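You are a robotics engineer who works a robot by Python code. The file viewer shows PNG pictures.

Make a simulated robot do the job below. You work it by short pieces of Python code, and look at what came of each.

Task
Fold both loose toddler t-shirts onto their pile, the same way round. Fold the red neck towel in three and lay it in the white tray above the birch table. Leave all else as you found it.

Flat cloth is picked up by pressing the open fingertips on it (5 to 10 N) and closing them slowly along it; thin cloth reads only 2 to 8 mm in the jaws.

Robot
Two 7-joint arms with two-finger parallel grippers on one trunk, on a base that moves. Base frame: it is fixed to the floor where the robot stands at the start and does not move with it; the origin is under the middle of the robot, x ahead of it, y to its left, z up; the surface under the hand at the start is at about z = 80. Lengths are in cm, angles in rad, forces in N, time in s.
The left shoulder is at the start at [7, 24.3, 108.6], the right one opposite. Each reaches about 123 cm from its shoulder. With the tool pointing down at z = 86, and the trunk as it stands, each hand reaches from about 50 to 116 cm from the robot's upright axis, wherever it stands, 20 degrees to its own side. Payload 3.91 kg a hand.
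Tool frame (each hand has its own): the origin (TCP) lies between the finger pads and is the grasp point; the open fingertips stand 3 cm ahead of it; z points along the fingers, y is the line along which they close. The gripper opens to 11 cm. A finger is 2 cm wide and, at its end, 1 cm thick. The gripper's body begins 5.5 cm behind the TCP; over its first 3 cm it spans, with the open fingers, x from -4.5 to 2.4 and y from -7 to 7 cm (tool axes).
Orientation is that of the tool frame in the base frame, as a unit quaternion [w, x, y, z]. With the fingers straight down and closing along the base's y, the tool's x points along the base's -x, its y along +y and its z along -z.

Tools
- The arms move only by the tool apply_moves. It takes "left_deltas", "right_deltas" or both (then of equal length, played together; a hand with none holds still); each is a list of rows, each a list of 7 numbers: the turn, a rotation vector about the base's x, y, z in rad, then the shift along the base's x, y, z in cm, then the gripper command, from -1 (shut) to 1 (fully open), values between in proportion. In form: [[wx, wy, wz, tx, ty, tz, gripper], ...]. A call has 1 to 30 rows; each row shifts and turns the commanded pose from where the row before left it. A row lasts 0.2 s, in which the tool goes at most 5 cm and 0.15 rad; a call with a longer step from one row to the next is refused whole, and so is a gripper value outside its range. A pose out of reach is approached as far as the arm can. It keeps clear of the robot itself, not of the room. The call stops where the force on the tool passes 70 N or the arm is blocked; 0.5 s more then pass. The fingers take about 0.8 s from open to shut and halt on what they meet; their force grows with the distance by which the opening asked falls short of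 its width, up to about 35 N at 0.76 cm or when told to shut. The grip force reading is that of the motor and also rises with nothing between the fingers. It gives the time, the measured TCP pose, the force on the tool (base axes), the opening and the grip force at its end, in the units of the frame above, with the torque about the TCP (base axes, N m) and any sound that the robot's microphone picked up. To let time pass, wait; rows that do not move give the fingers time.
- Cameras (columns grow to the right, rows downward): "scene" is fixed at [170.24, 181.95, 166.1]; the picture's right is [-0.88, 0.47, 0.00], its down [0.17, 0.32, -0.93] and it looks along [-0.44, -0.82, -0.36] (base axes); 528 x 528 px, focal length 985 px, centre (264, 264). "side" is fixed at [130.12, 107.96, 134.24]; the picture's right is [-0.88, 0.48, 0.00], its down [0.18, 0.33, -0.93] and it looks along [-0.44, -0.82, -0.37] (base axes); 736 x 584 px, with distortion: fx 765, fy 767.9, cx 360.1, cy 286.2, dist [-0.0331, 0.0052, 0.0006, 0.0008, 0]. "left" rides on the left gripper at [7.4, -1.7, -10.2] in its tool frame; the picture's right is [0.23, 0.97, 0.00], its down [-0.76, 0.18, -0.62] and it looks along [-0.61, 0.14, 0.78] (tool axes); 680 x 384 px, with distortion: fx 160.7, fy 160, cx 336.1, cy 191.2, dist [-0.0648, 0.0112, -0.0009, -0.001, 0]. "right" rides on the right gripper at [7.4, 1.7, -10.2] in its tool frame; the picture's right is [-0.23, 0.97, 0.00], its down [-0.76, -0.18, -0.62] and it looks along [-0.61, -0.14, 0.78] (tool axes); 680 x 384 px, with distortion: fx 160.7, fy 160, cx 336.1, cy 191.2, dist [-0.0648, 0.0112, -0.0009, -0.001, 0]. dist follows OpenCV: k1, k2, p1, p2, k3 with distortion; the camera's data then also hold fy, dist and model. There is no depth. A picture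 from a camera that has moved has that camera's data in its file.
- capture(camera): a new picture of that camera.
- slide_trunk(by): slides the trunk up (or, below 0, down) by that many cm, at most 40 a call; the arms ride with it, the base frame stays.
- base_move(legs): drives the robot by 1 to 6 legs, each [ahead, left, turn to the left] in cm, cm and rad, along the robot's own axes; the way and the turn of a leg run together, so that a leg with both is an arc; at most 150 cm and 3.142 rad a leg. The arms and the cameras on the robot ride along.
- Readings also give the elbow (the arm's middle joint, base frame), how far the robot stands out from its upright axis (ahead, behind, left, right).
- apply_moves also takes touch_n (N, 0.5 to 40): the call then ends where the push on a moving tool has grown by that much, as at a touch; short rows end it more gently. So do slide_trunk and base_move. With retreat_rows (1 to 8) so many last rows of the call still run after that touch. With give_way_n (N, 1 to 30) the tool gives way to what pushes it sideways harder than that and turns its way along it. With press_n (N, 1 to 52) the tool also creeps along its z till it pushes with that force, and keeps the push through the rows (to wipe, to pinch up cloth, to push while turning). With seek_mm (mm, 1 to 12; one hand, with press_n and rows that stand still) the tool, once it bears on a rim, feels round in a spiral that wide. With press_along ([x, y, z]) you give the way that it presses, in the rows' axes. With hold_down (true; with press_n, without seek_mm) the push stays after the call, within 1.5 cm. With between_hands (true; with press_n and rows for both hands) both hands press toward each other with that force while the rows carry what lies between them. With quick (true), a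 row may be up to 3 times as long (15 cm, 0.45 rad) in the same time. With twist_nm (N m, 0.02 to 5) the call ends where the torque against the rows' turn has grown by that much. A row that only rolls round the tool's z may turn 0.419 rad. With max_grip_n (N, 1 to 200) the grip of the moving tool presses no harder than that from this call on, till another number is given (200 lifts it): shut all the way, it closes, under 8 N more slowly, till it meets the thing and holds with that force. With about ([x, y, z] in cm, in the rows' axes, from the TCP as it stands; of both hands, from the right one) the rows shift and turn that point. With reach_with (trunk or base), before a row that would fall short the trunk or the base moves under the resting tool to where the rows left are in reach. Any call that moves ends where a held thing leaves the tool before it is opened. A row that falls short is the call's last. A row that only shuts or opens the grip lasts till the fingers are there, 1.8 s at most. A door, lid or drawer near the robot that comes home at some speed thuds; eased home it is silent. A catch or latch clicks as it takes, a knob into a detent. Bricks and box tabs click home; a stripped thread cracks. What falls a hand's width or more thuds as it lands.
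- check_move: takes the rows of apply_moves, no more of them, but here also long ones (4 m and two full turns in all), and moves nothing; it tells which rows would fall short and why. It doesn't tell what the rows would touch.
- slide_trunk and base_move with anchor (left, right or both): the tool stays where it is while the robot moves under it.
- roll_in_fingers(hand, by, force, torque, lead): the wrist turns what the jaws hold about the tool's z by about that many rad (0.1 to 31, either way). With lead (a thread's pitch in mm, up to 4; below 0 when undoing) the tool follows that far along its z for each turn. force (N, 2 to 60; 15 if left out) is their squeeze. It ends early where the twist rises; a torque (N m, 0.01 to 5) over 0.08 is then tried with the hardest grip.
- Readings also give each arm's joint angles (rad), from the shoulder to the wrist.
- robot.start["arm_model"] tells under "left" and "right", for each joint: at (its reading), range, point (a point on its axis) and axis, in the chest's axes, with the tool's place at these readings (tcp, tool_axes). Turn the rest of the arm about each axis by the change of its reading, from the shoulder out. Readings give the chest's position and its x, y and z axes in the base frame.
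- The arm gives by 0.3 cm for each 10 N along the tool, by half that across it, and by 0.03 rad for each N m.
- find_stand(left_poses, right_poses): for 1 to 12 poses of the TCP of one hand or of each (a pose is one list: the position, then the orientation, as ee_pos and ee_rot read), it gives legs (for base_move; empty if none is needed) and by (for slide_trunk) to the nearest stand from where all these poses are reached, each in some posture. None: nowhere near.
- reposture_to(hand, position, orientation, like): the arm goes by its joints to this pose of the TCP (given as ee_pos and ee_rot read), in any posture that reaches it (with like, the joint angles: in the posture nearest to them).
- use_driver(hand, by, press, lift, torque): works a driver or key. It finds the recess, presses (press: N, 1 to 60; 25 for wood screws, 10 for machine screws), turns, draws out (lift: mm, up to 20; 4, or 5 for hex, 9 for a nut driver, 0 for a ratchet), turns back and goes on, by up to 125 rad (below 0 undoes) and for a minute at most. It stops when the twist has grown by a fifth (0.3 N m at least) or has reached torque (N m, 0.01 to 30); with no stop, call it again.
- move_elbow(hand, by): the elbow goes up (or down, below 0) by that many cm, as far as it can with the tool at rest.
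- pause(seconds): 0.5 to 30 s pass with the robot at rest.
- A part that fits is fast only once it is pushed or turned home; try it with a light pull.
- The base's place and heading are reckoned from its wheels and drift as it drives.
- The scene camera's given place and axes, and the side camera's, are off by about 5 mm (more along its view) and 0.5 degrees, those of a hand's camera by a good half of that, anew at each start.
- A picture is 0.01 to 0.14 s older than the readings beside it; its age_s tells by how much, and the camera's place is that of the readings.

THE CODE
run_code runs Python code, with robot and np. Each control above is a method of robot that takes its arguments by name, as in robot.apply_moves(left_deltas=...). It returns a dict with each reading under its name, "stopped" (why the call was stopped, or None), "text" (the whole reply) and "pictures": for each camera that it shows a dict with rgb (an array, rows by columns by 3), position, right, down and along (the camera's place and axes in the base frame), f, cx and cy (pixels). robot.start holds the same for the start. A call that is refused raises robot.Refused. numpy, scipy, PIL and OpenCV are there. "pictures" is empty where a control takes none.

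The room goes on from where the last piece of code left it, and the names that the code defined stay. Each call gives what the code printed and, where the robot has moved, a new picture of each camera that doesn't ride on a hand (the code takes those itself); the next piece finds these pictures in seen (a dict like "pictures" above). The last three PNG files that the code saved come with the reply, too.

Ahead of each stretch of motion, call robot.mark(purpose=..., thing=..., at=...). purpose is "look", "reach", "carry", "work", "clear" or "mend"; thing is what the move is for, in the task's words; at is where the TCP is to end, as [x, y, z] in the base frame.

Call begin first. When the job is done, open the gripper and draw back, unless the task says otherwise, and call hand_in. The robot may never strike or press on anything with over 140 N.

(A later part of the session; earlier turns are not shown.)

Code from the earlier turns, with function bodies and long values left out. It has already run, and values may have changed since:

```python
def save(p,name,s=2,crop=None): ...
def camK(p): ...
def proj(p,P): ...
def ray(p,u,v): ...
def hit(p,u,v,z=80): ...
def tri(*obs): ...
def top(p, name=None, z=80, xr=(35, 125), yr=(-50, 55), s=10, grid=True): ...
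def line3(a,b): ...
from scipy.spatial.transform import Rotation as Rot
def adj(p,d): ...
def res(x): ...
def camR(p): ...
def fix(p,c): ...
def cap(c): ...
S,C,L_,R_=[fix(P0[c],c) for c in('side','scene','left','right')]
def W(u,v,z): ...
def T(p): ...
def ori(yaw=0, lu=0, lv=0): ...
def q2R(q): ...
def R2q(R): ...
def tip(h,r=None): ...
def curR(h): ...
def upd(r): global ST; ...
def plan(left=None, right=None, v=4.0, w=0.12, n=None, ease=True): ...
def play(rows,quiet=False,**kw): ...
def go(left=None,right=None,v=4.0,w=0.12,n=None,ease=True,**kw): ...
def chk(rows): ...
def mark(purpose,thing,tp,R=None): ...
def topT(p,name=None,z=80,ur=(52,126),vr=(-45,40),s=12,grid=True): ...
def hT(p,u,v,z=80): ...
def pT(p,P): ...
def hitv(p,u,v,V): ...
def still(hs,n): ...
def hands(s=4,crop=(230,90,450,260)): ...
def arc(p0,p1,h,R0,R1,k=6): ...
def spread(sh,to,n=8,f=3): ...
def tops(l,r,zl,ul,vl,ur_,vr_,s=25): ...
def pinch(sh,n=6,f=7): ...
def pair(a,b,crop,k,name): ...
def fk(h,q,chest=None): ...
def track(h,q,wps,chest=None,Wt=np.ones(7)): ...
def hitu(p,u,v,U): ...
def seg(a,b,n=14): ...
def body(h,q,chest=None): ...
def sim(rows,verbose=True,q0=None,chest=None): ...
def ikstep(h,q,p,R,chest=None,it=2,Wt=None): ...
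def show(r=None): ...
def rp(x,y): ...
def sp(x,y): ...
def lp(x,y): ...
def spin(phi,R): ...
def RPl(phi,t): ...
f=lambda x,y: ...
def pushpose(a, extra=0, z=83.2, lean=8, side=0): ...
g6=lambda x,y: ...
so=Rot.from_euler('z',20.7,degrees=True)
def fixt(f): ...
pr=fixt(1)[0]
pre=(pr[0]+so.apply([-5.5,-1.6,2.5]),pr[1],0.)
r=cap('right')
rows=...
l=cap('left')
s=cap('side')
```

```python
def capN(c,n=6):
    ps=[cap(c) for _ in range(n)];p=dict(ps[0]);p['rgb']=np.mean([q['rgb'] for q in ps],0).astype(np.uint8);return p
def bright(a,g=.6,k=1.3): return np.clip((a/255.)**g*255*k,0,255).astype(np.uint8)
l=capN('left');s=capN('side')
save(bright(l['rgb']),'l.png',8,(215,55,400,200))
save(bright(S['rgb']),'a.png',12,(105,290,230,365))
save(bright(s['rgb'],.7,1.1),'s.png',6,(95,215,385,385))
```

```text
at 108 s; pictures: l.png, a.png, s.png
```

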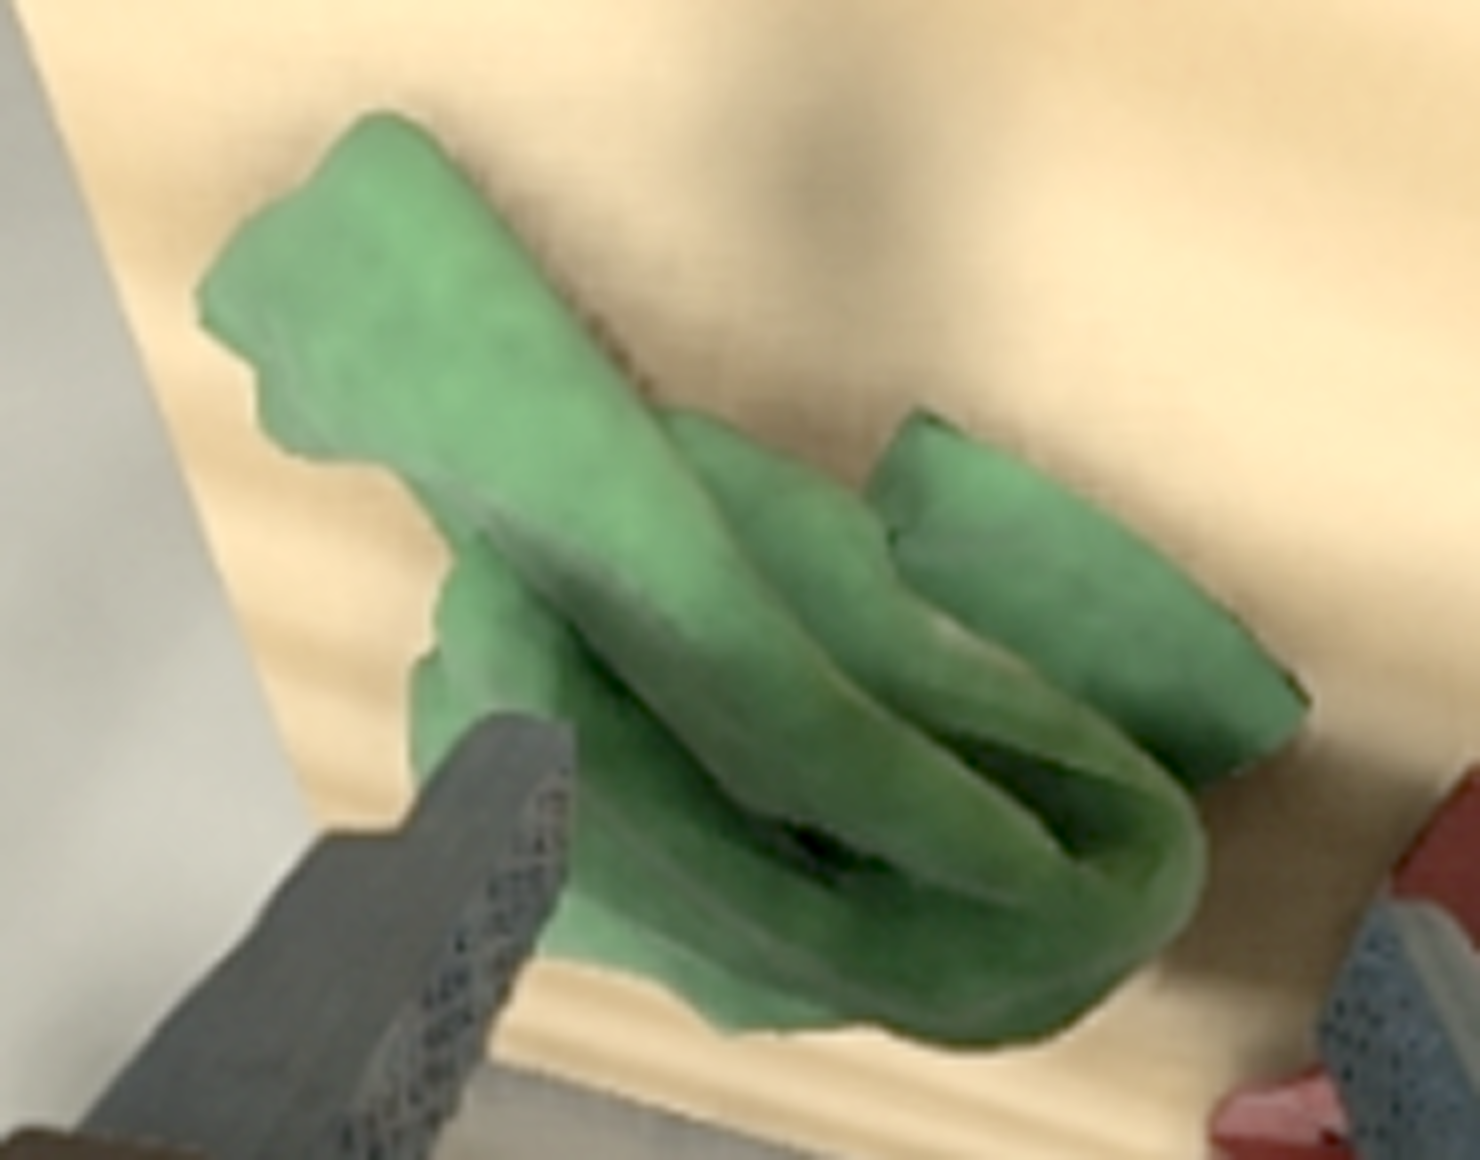

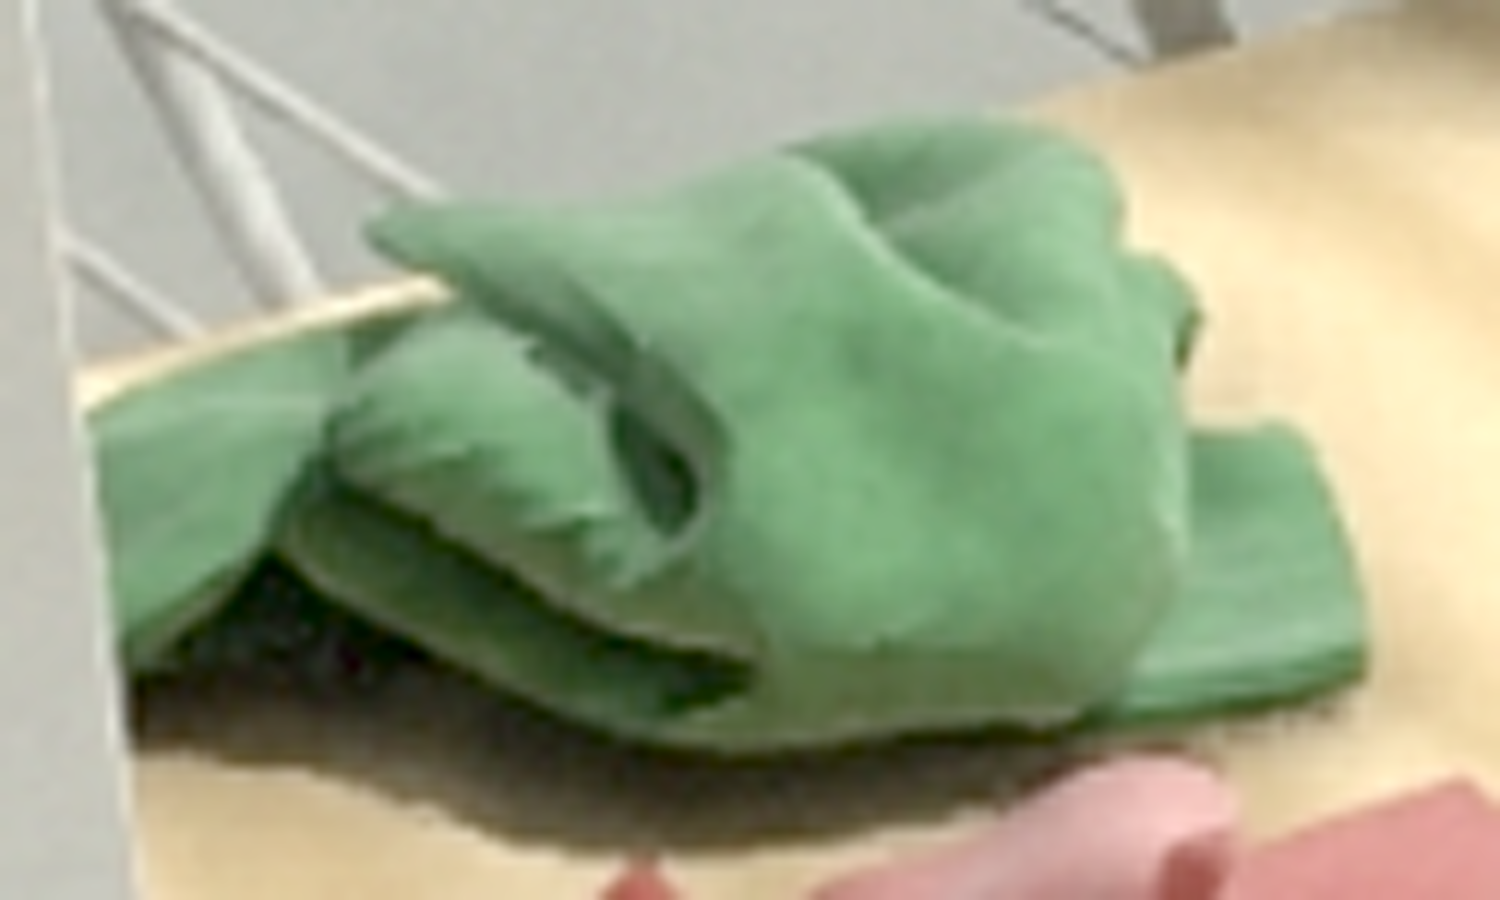

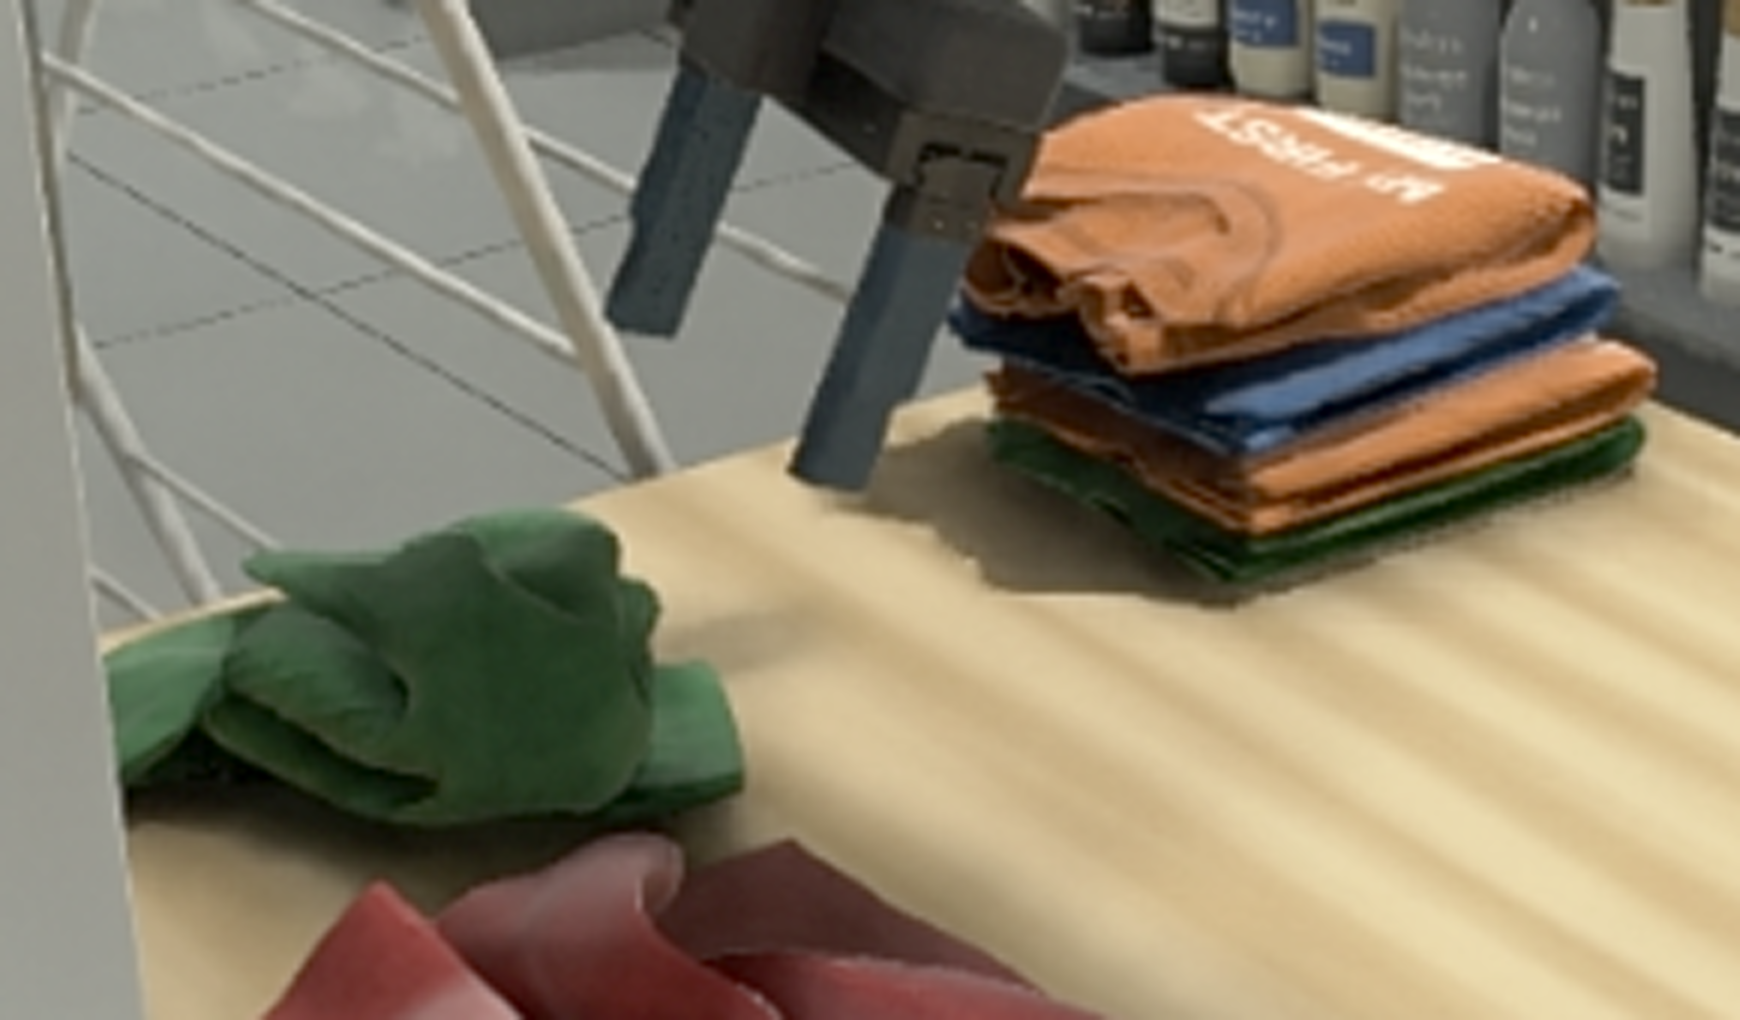

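```python
lf=lambda x,y:(l,215+x/8,55+y/8);sf=lambda x,y:(s,95+x/6,215+y/6)
for nm,o in dict(A=(lf(920,410),sf(708,663)),B=(lf(1310,705),sf(745,775)),tip=(lf(728,1028),sf(245,565)),crest=(lf(1075,865),sf(590,620))).items():
    X,e=tri(*o);print(nm,T(X),e)
pair(S,s,(105,290,230,365),7.5,'a.png');topT(dict(l,rgb=bright(l['rgb'])),'b.png',z=81,ur=(85,115),vr=(-42,-10),s=30)
```

```text
A [ 93.1  -26.5   80.24] [0.18395873369349117, 0.18395873369350368]
B [ 96.16 -19.17  80.43] [0.013573279342989618, 0.013573279343002263]
tip [105.01 -28.12  85.34] [0.6701456999684193, 0.6701456999684099]
crest [ 98.2  -22.5   84.08] [0.3887558877559246, 0.388755887755929]
at 108 s; pictures: a.png, b.png
```

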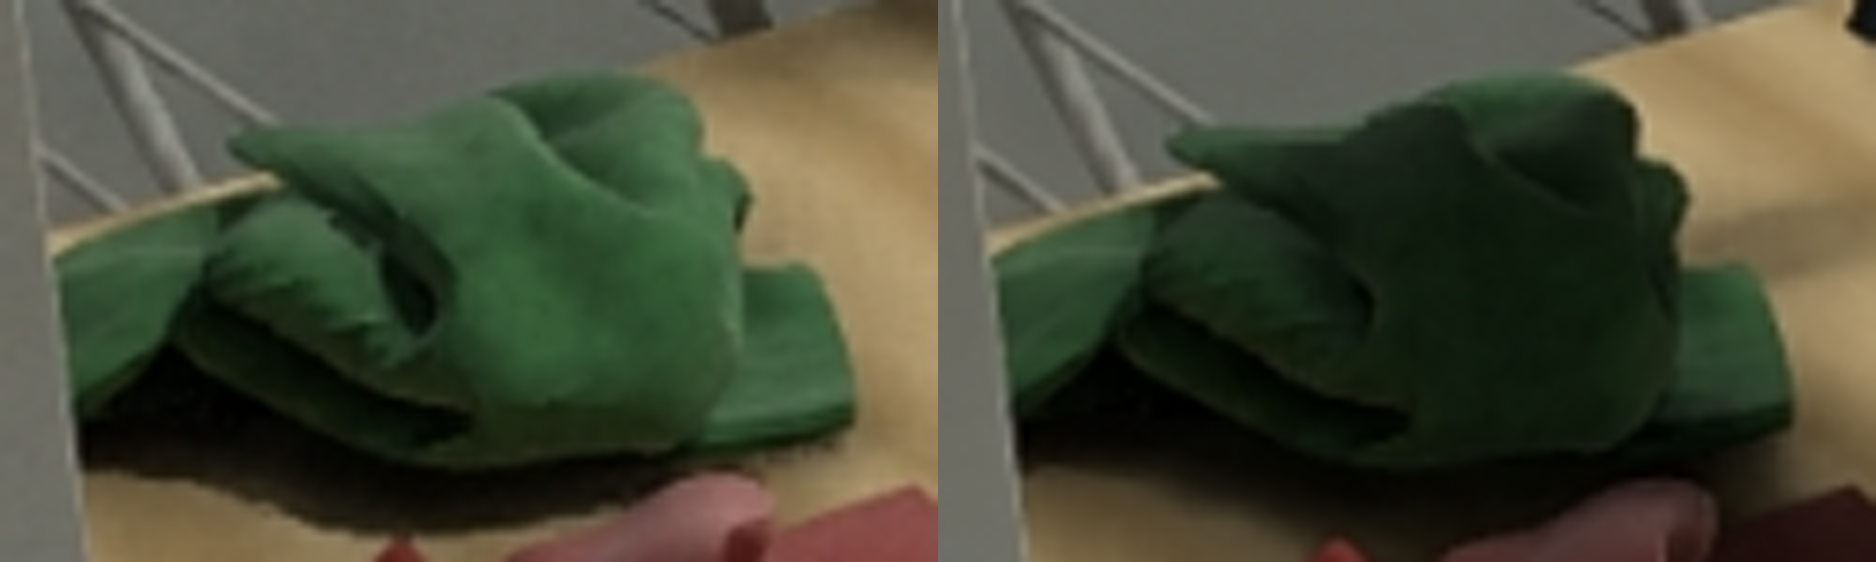

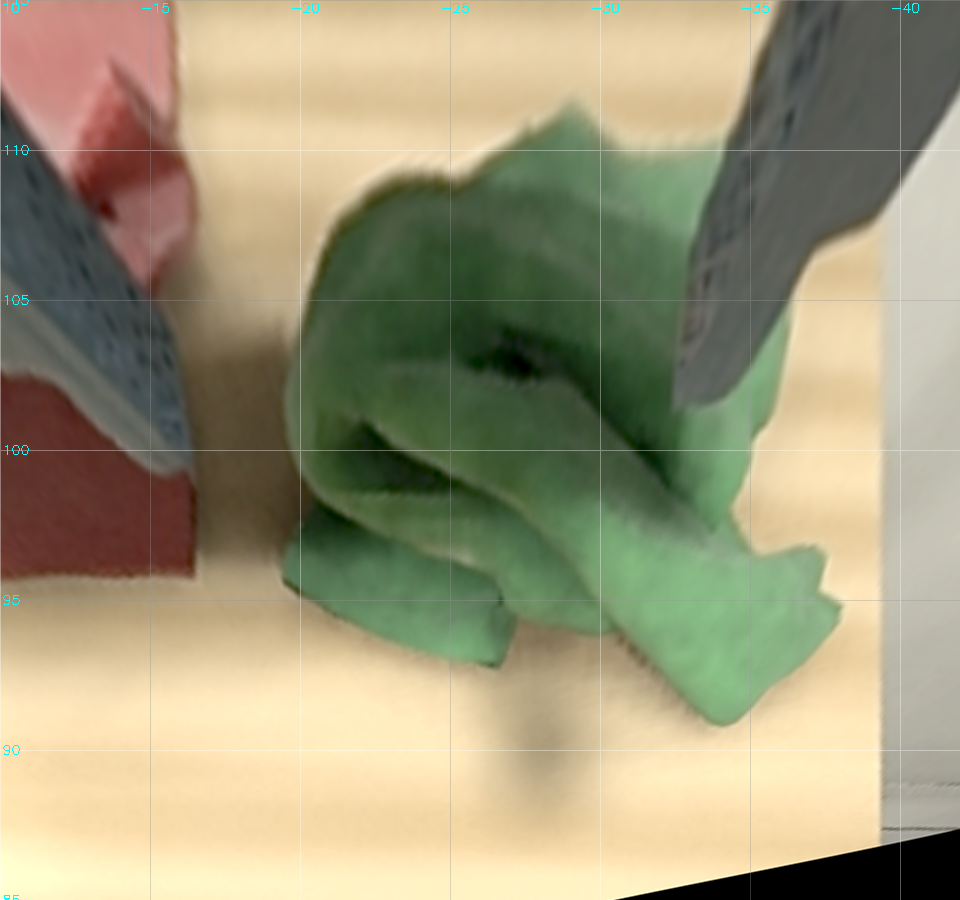

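```python
RG=spin(-23,ori(0,-10))
mark('reach','green t-shirt, sleeve',(95.6,-23.2,80.3),RG)
rows=plan(left=[((94.6,-22.9,85),RG,4.5),((95.4,-23.15,82.4),RG,4)],v=2.5);sim(rows);play(rows)
go(left=[((95.6,-23.2,80.3),RG,4)],v=.5,touch_n=3)
l=cap('left');save(bright(l['rgb'],.7,1.1),'l.png',5,(200,70,480,250))
s=cap('side');save(bright(s['rgb'],.7,1.1),'s.png',7,(95,260,285,385))
```

```text
6 rows; tight: {'left shelf': (2.54, 3, 'wrist'), 'left bracket': (6.88, 4, 'wrist')}
    left elbow [ 66.44  19.12 120.46] [ 1.55  0.24 -1.91  1.14  1.58 -1.11  0.75]
    right elbow [ 28.03 -71.94 112.22] [ 1.28  0.89 -1.41  2.37 -1.92  1.6  -1.9 ]
t 109.8 stopped None
  left tip [ 95.41 -23.17  82.35] w 3.93 ff 0.1 F [ 0.24  0.15 -0.1 ] elb [ 66.24  19.58 120.3 ] q [ 1.55  0.24 -1.91  1.14  1.57 -1.11  0.75]
  right tip [ 52.05 -25.94  93.99] w 5.01 ff 0.0 F [ 0.42  0.52 -0.2 ] elb [ 27.82 -71.55 112.4 ] q [ 1.28  0.89 -1.4   2.38 -1.92  1.6  -1.91]
t 111.9 stopped stopped in row 6 (left hand): the force on the tool changed by as much as was asked; the commanded pose now lies on the row's line, as far along as the tool got
  left tip [ 95.63 -23.18  80.41] w 3.93 ff 0.2 F [-0.21  0.46  1.  ] elb [ 66.13  19.09 118.9 ] q [ 1.52  0.23 -1.91  1.11  1.56 -1.1   0.74]
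  right tip [ 52.06 -25.95  93.97] w 5.01 ff 0.0 F [0.28 0.35 0.1 ] elb [ 27.82 -71.55 112.4 ] q [ 1.28  0.89 -1.4   2.37 -1.92  1.6  -1.91]
at 112 s; pictures: scene, side, l.png, s.png
```

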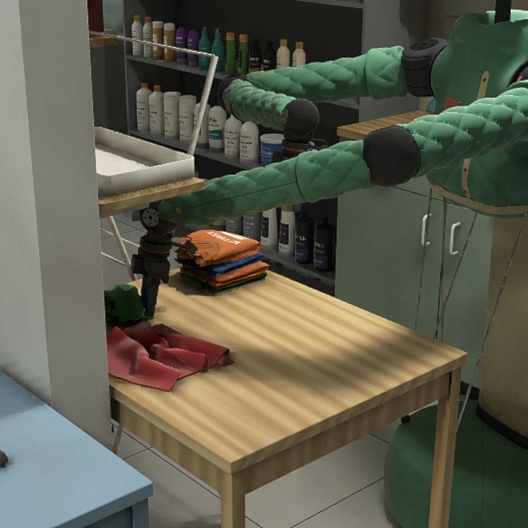

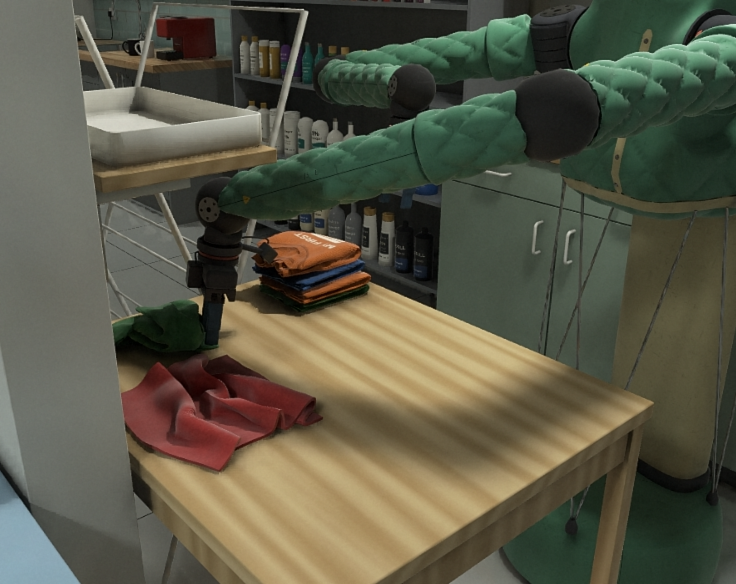

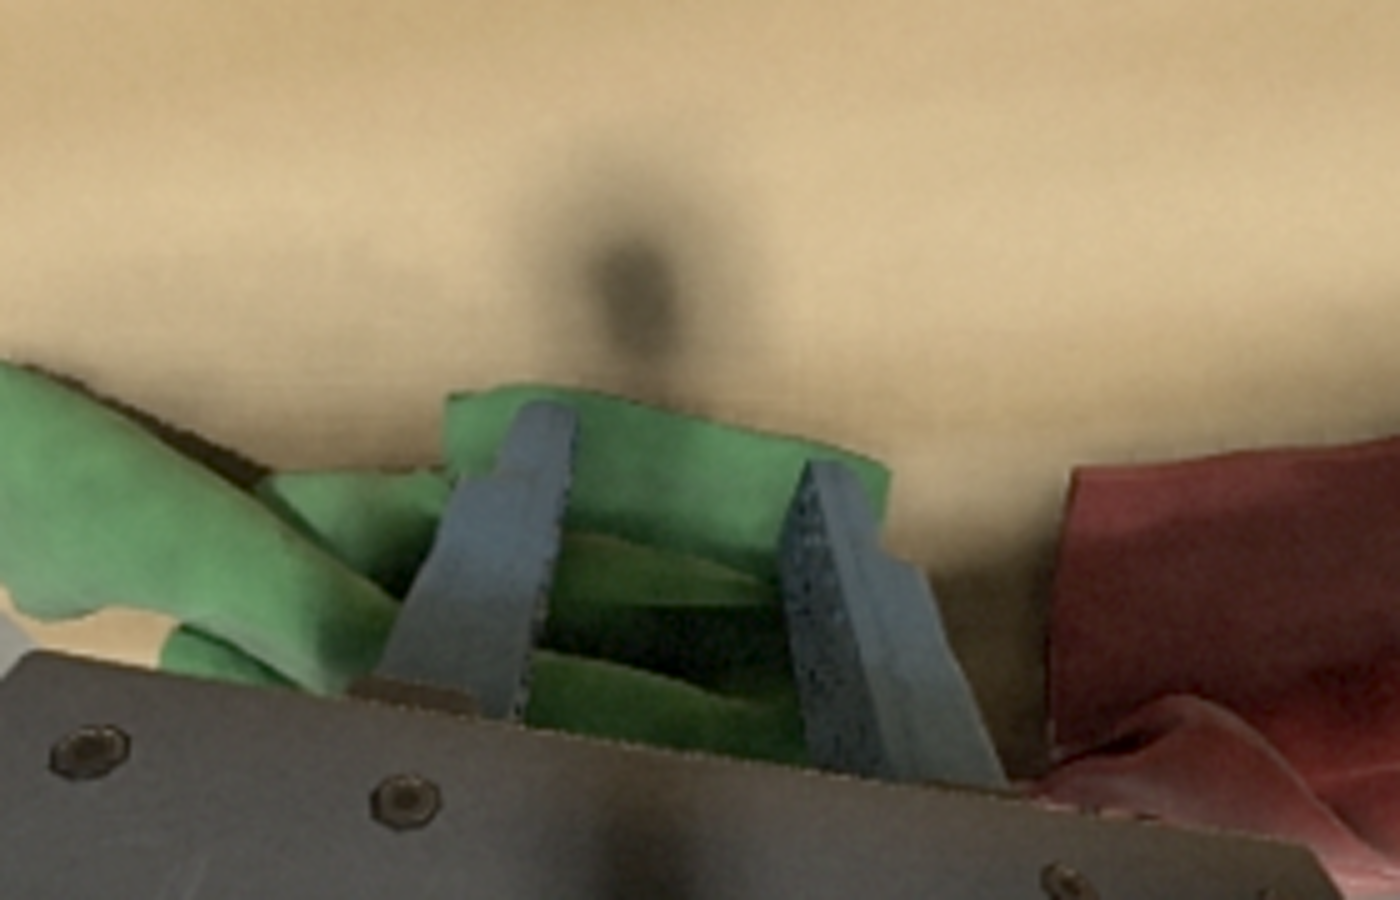

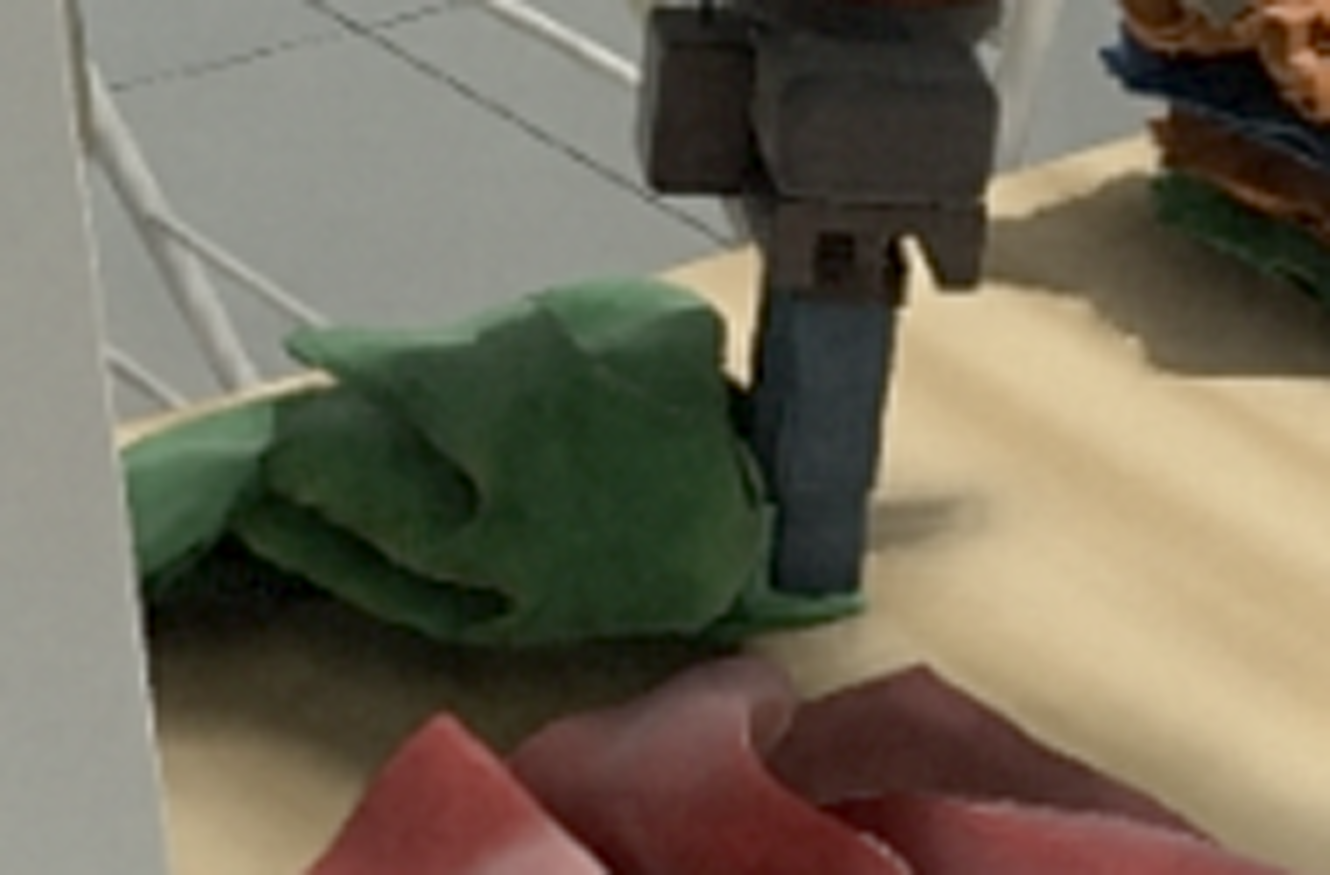

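```python
play(still(['left'],3),press_n=7)
pinch({'left':(-.1,0,0)})
l=cap('left');save(bright(l['rgb'],.7,1.1),'l.png',5,(200,70,480,250))
A=[((93,-21.5,84),spin(-23,ori(0,-14)),None),((88,-15,94),spin(-25,ori(0,-25)),None),((84,-3,110),spin(-35,ori(0,-42)),None),((80,8,125),spin(-45,ori(0,-55)),None)]
rows=plan(left=A,v=3.2);sim(rows);chk(rows)
```

```text
t 112.7 stopped None
  left tip [ 95.63 -23.19  80.35] w 3.93 ff 0.0 F [-0.95  1.24  5.4 ] elb [ 66.11  18.99 118.8 ] q [ 1.52  0.23 -1.91  1.11  1.56 -1.1   0.74]
  right tip [ 52.03 -25.93  94.  ] w 5.01 ff 0.1 F [0.18 0.37 0.  ] elb [ 27.82 -71.55 112.4 ] q [ 1.28  0.89 -1.4   2.37 -1.92  1.6  -1.91]
t 115.3 stopped None
  left tip [ 95.65 -23.19  80.36] w 0.36 ff 34.5 F [0.42 0.52 8.2 ] elb [ 66.13  19.09 118.8 ] q [ 1.52  0.23 -1.91  1.11  1.54 -1.1   0.75]
  right tip [ 52.04 -25.93  93.99] w 5.01 ff 0.1 F [0.24 0.15 0.1 ] elb [ 27.82 -71.55 112.4 ] q [ 1.28  0.89 -1.4   2.37 -1.92  1.6  -1.91]
19 rows; tight: {'left shelf': (4.92, 0, 'wrist')}
    left elbow [ 43.35  64.82 133.23] [ 2.07  1.19 -1.82  2.14  1.4  -0.77  0.55]
    right elbow [ 27.94 -71.96 112.12] [ 1.28  0.89 -1.4   2.37 -1.92  1.6  -1.91]
19 rows: every row is in reach
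at 115 s; pictures: scene, side, l.png
```

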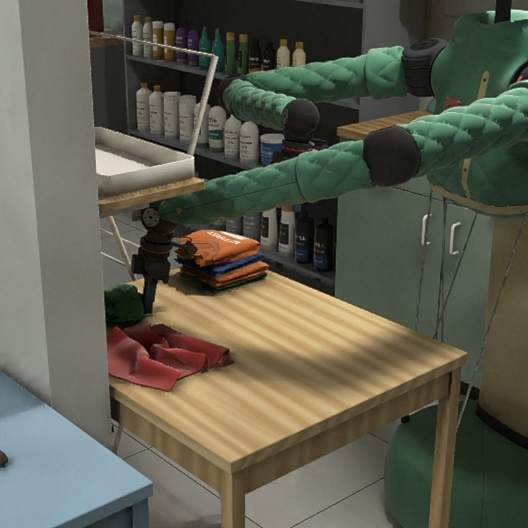

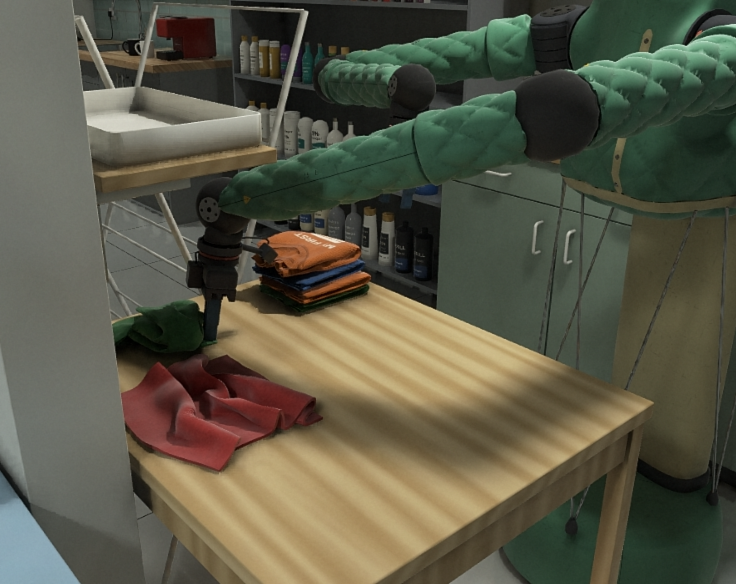

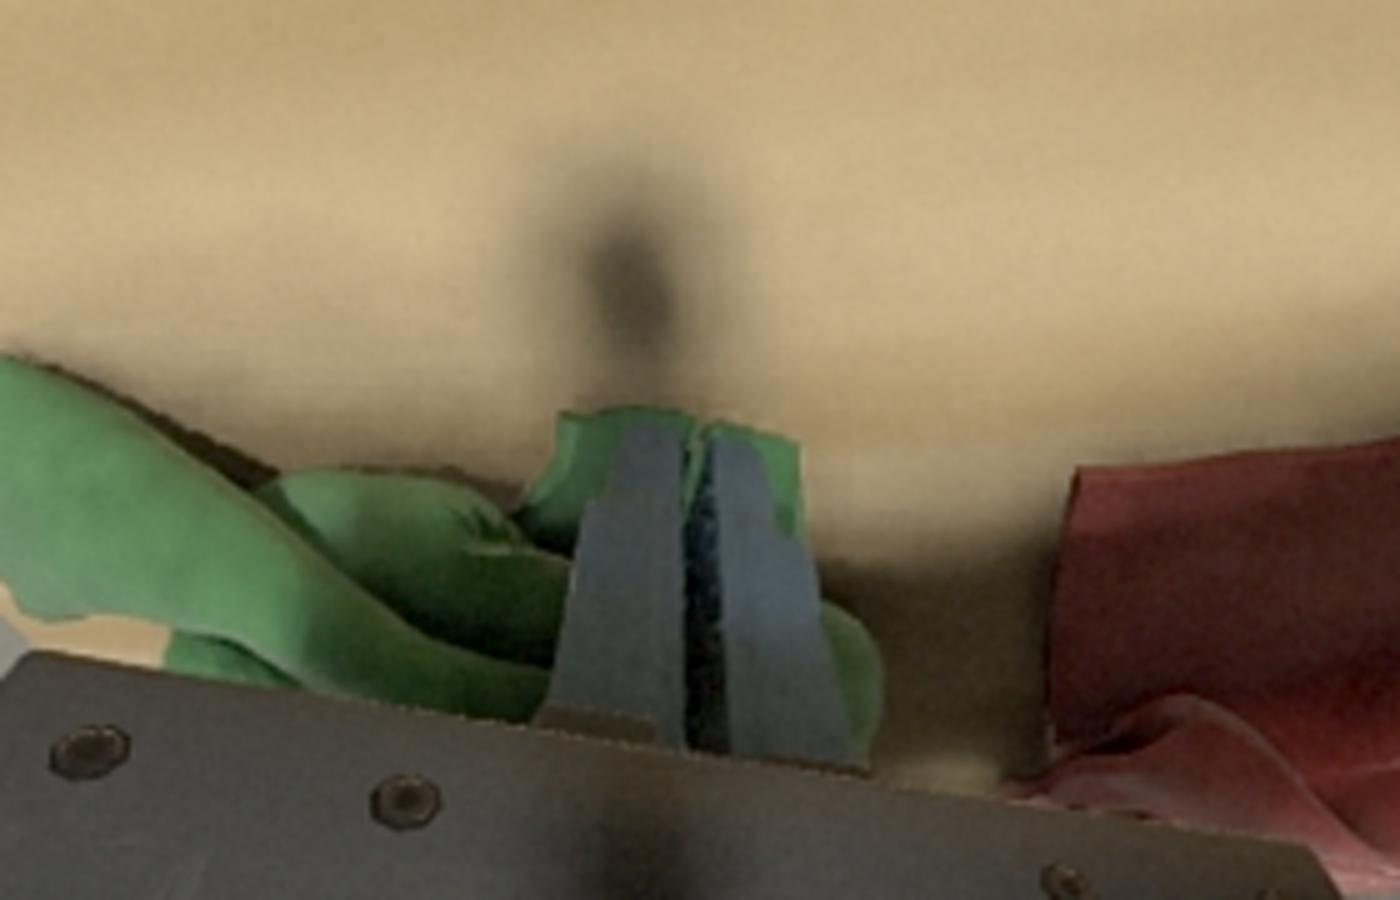

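```python
mark('carry','green t-shirt, lift it to hang open',(80,8,125),spin(-45,ori(0,-55)))
play(rows)
r_=upd(robot.pause(seconds=1))
s=capN('side',3);save(bright(s['rgb'],.7,1.1),'s.png',3.5,(220,20,600,440))
l=cap('left');save(bright(l['rgb'],.7,1.1),'l.png',2.5)
r=cap('right');save(bright(r['rgb'],.7,1.1),'r.png',2)
```

```text
t 120.3 stopped None
  left tip [ 79.89   7.94 124.66] w 0.36 ff 33.6 F [ 0.34  0.13 -0.6 ] elb [ 43.51  65.2  132.6 ] q [ 2.04  1.19 -1.8   2.15  1.38 -0.78  0.56]
  right tip [ 52.1  -25.75  94.01] w 5.01 ff 0.1 F [ 0.16  0.27 -0.1 ] elb [ 27.72 -71.53 112.4 ] q [ 1.27  0.89 -1.4   2.37 -1.92  1.6  -1.91]
at 123 s; pictures: scene, side, s.png, l.png, r.png
```

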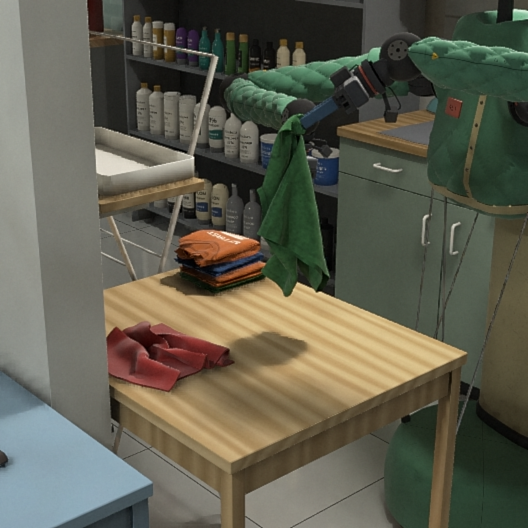

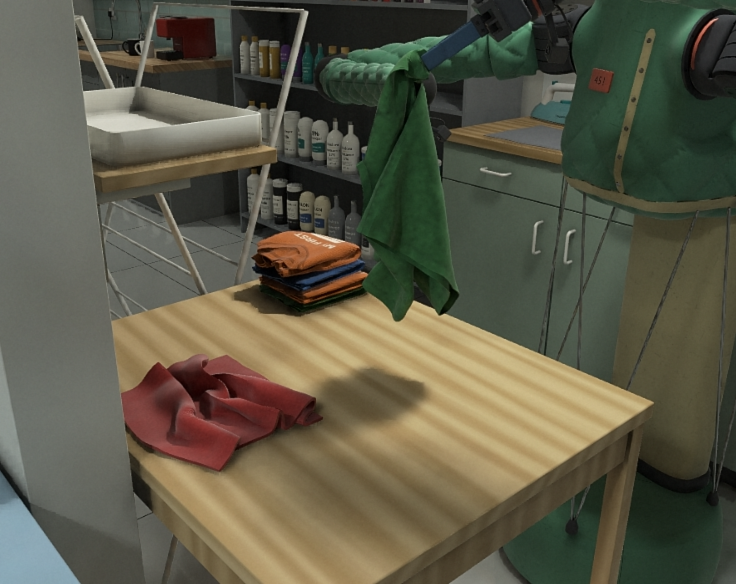

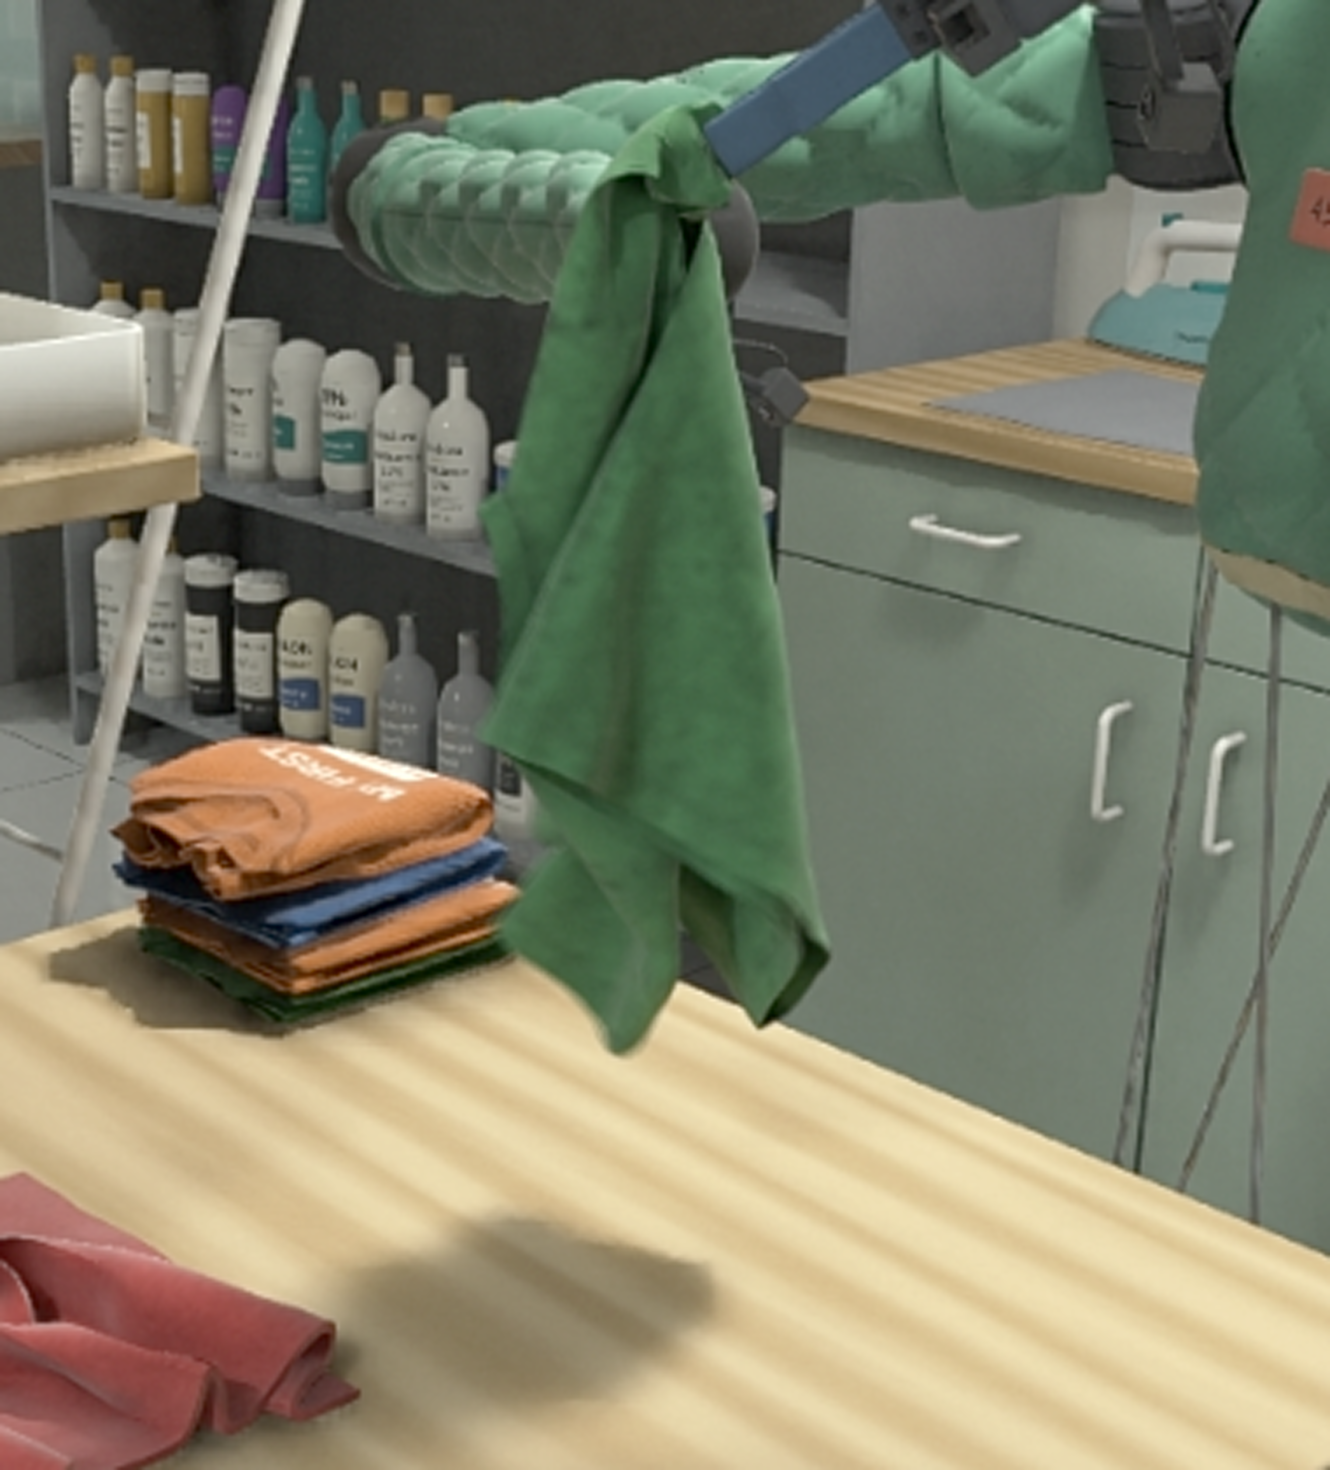

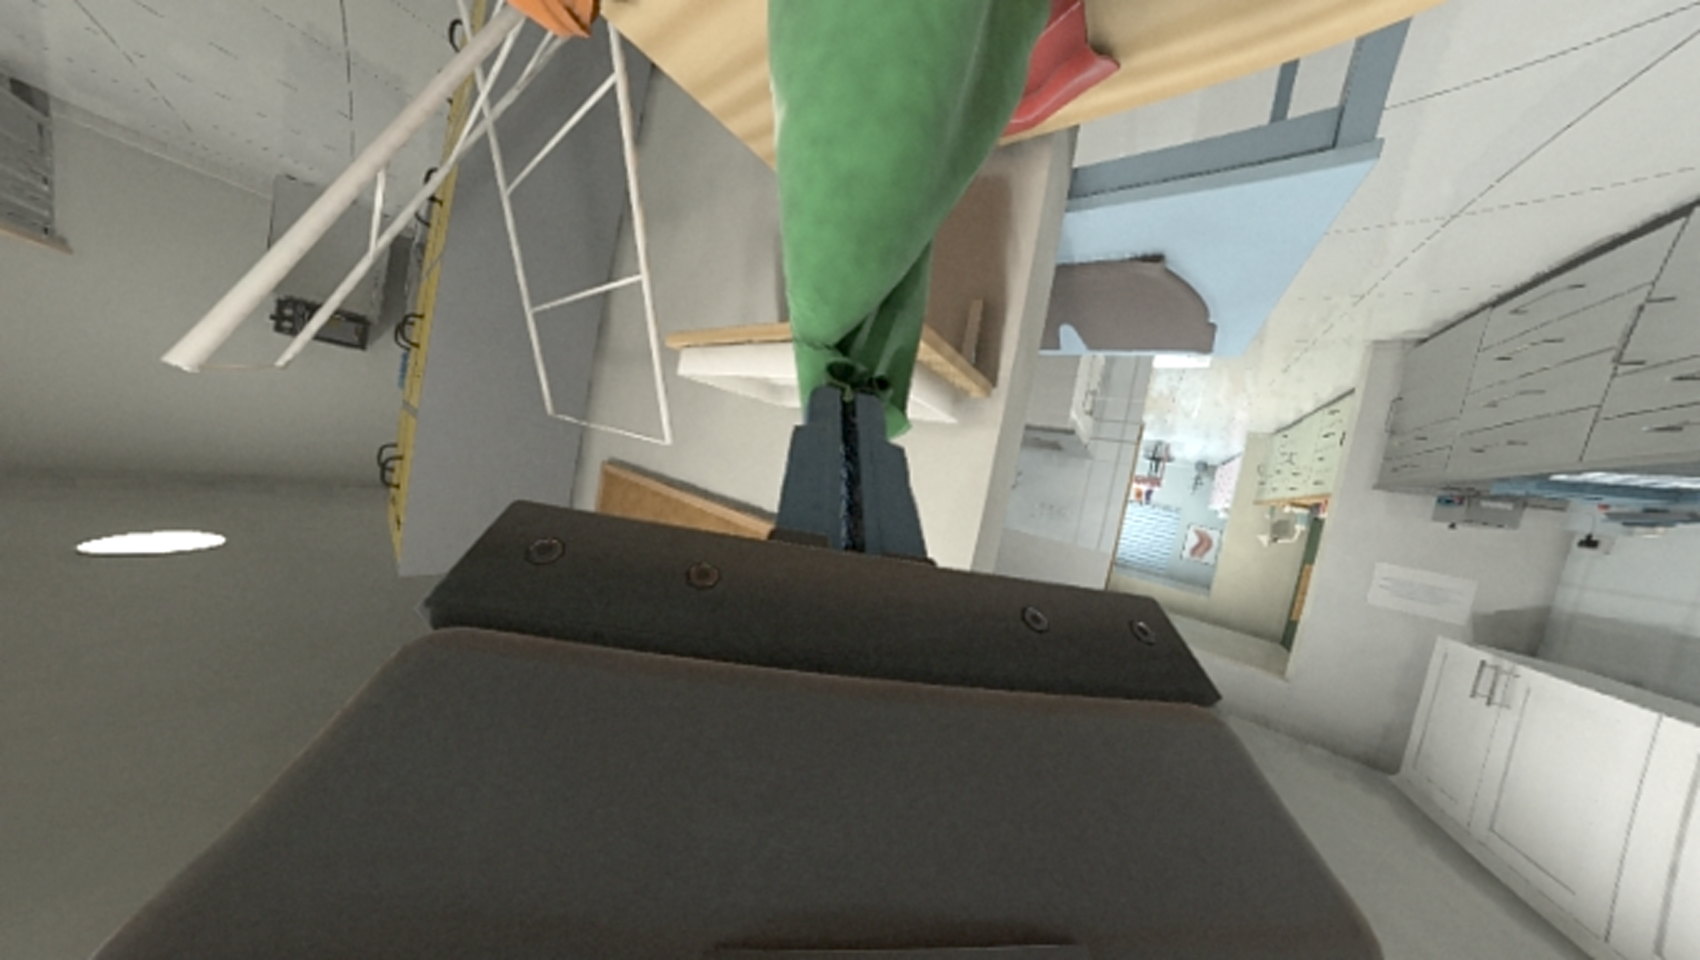

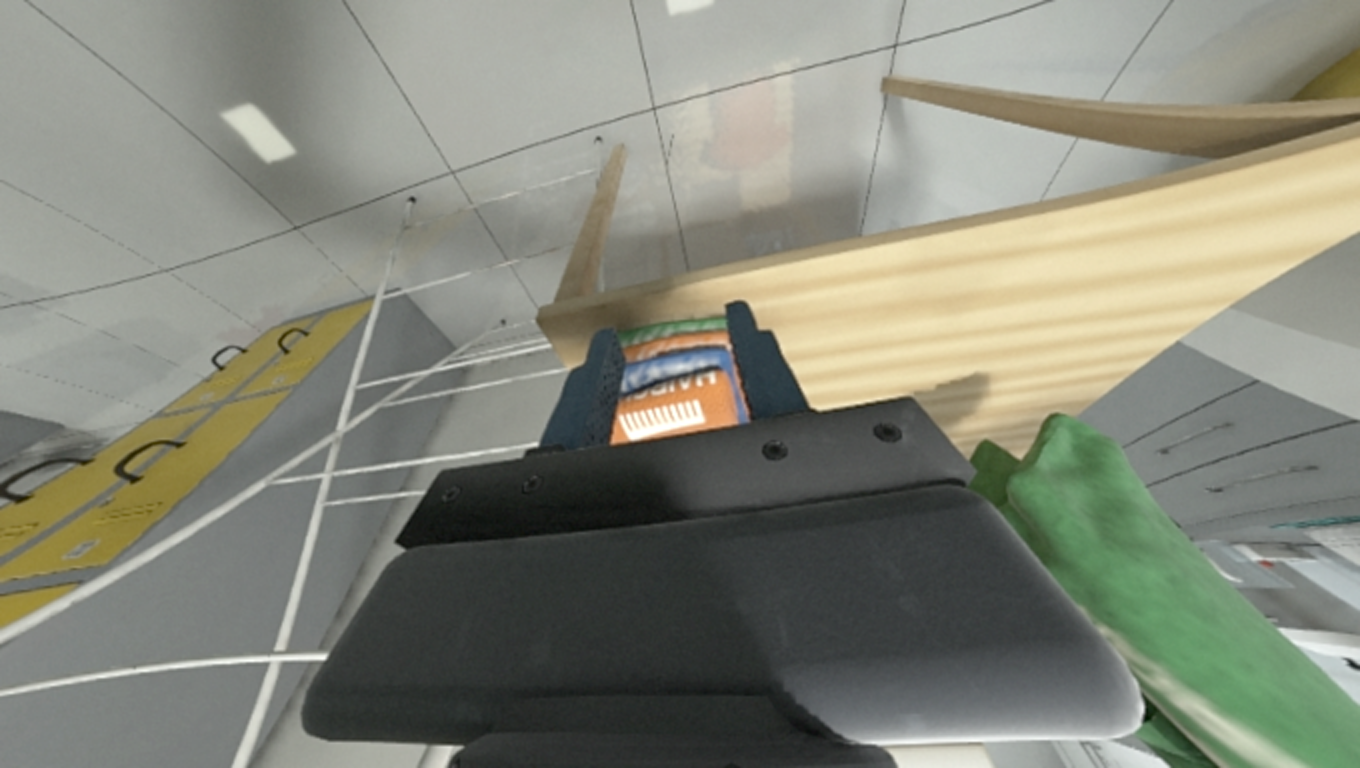

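```python
l=capN('left',4);s=capN('side',8);c=capN('scene',8)
save(bright(l['rgb'],.8,1.1),'l.png',10,(400,60,560,160))
save(bright(s['rgb'],.6,1.2),'s.png',7,(340,120,480,335))
save(bright(c['rgb'],.6,1.2),'c.png',7,(240,105,345,305))
```

```text
at 123 s; pictures: l.png, s.png, c.png
```

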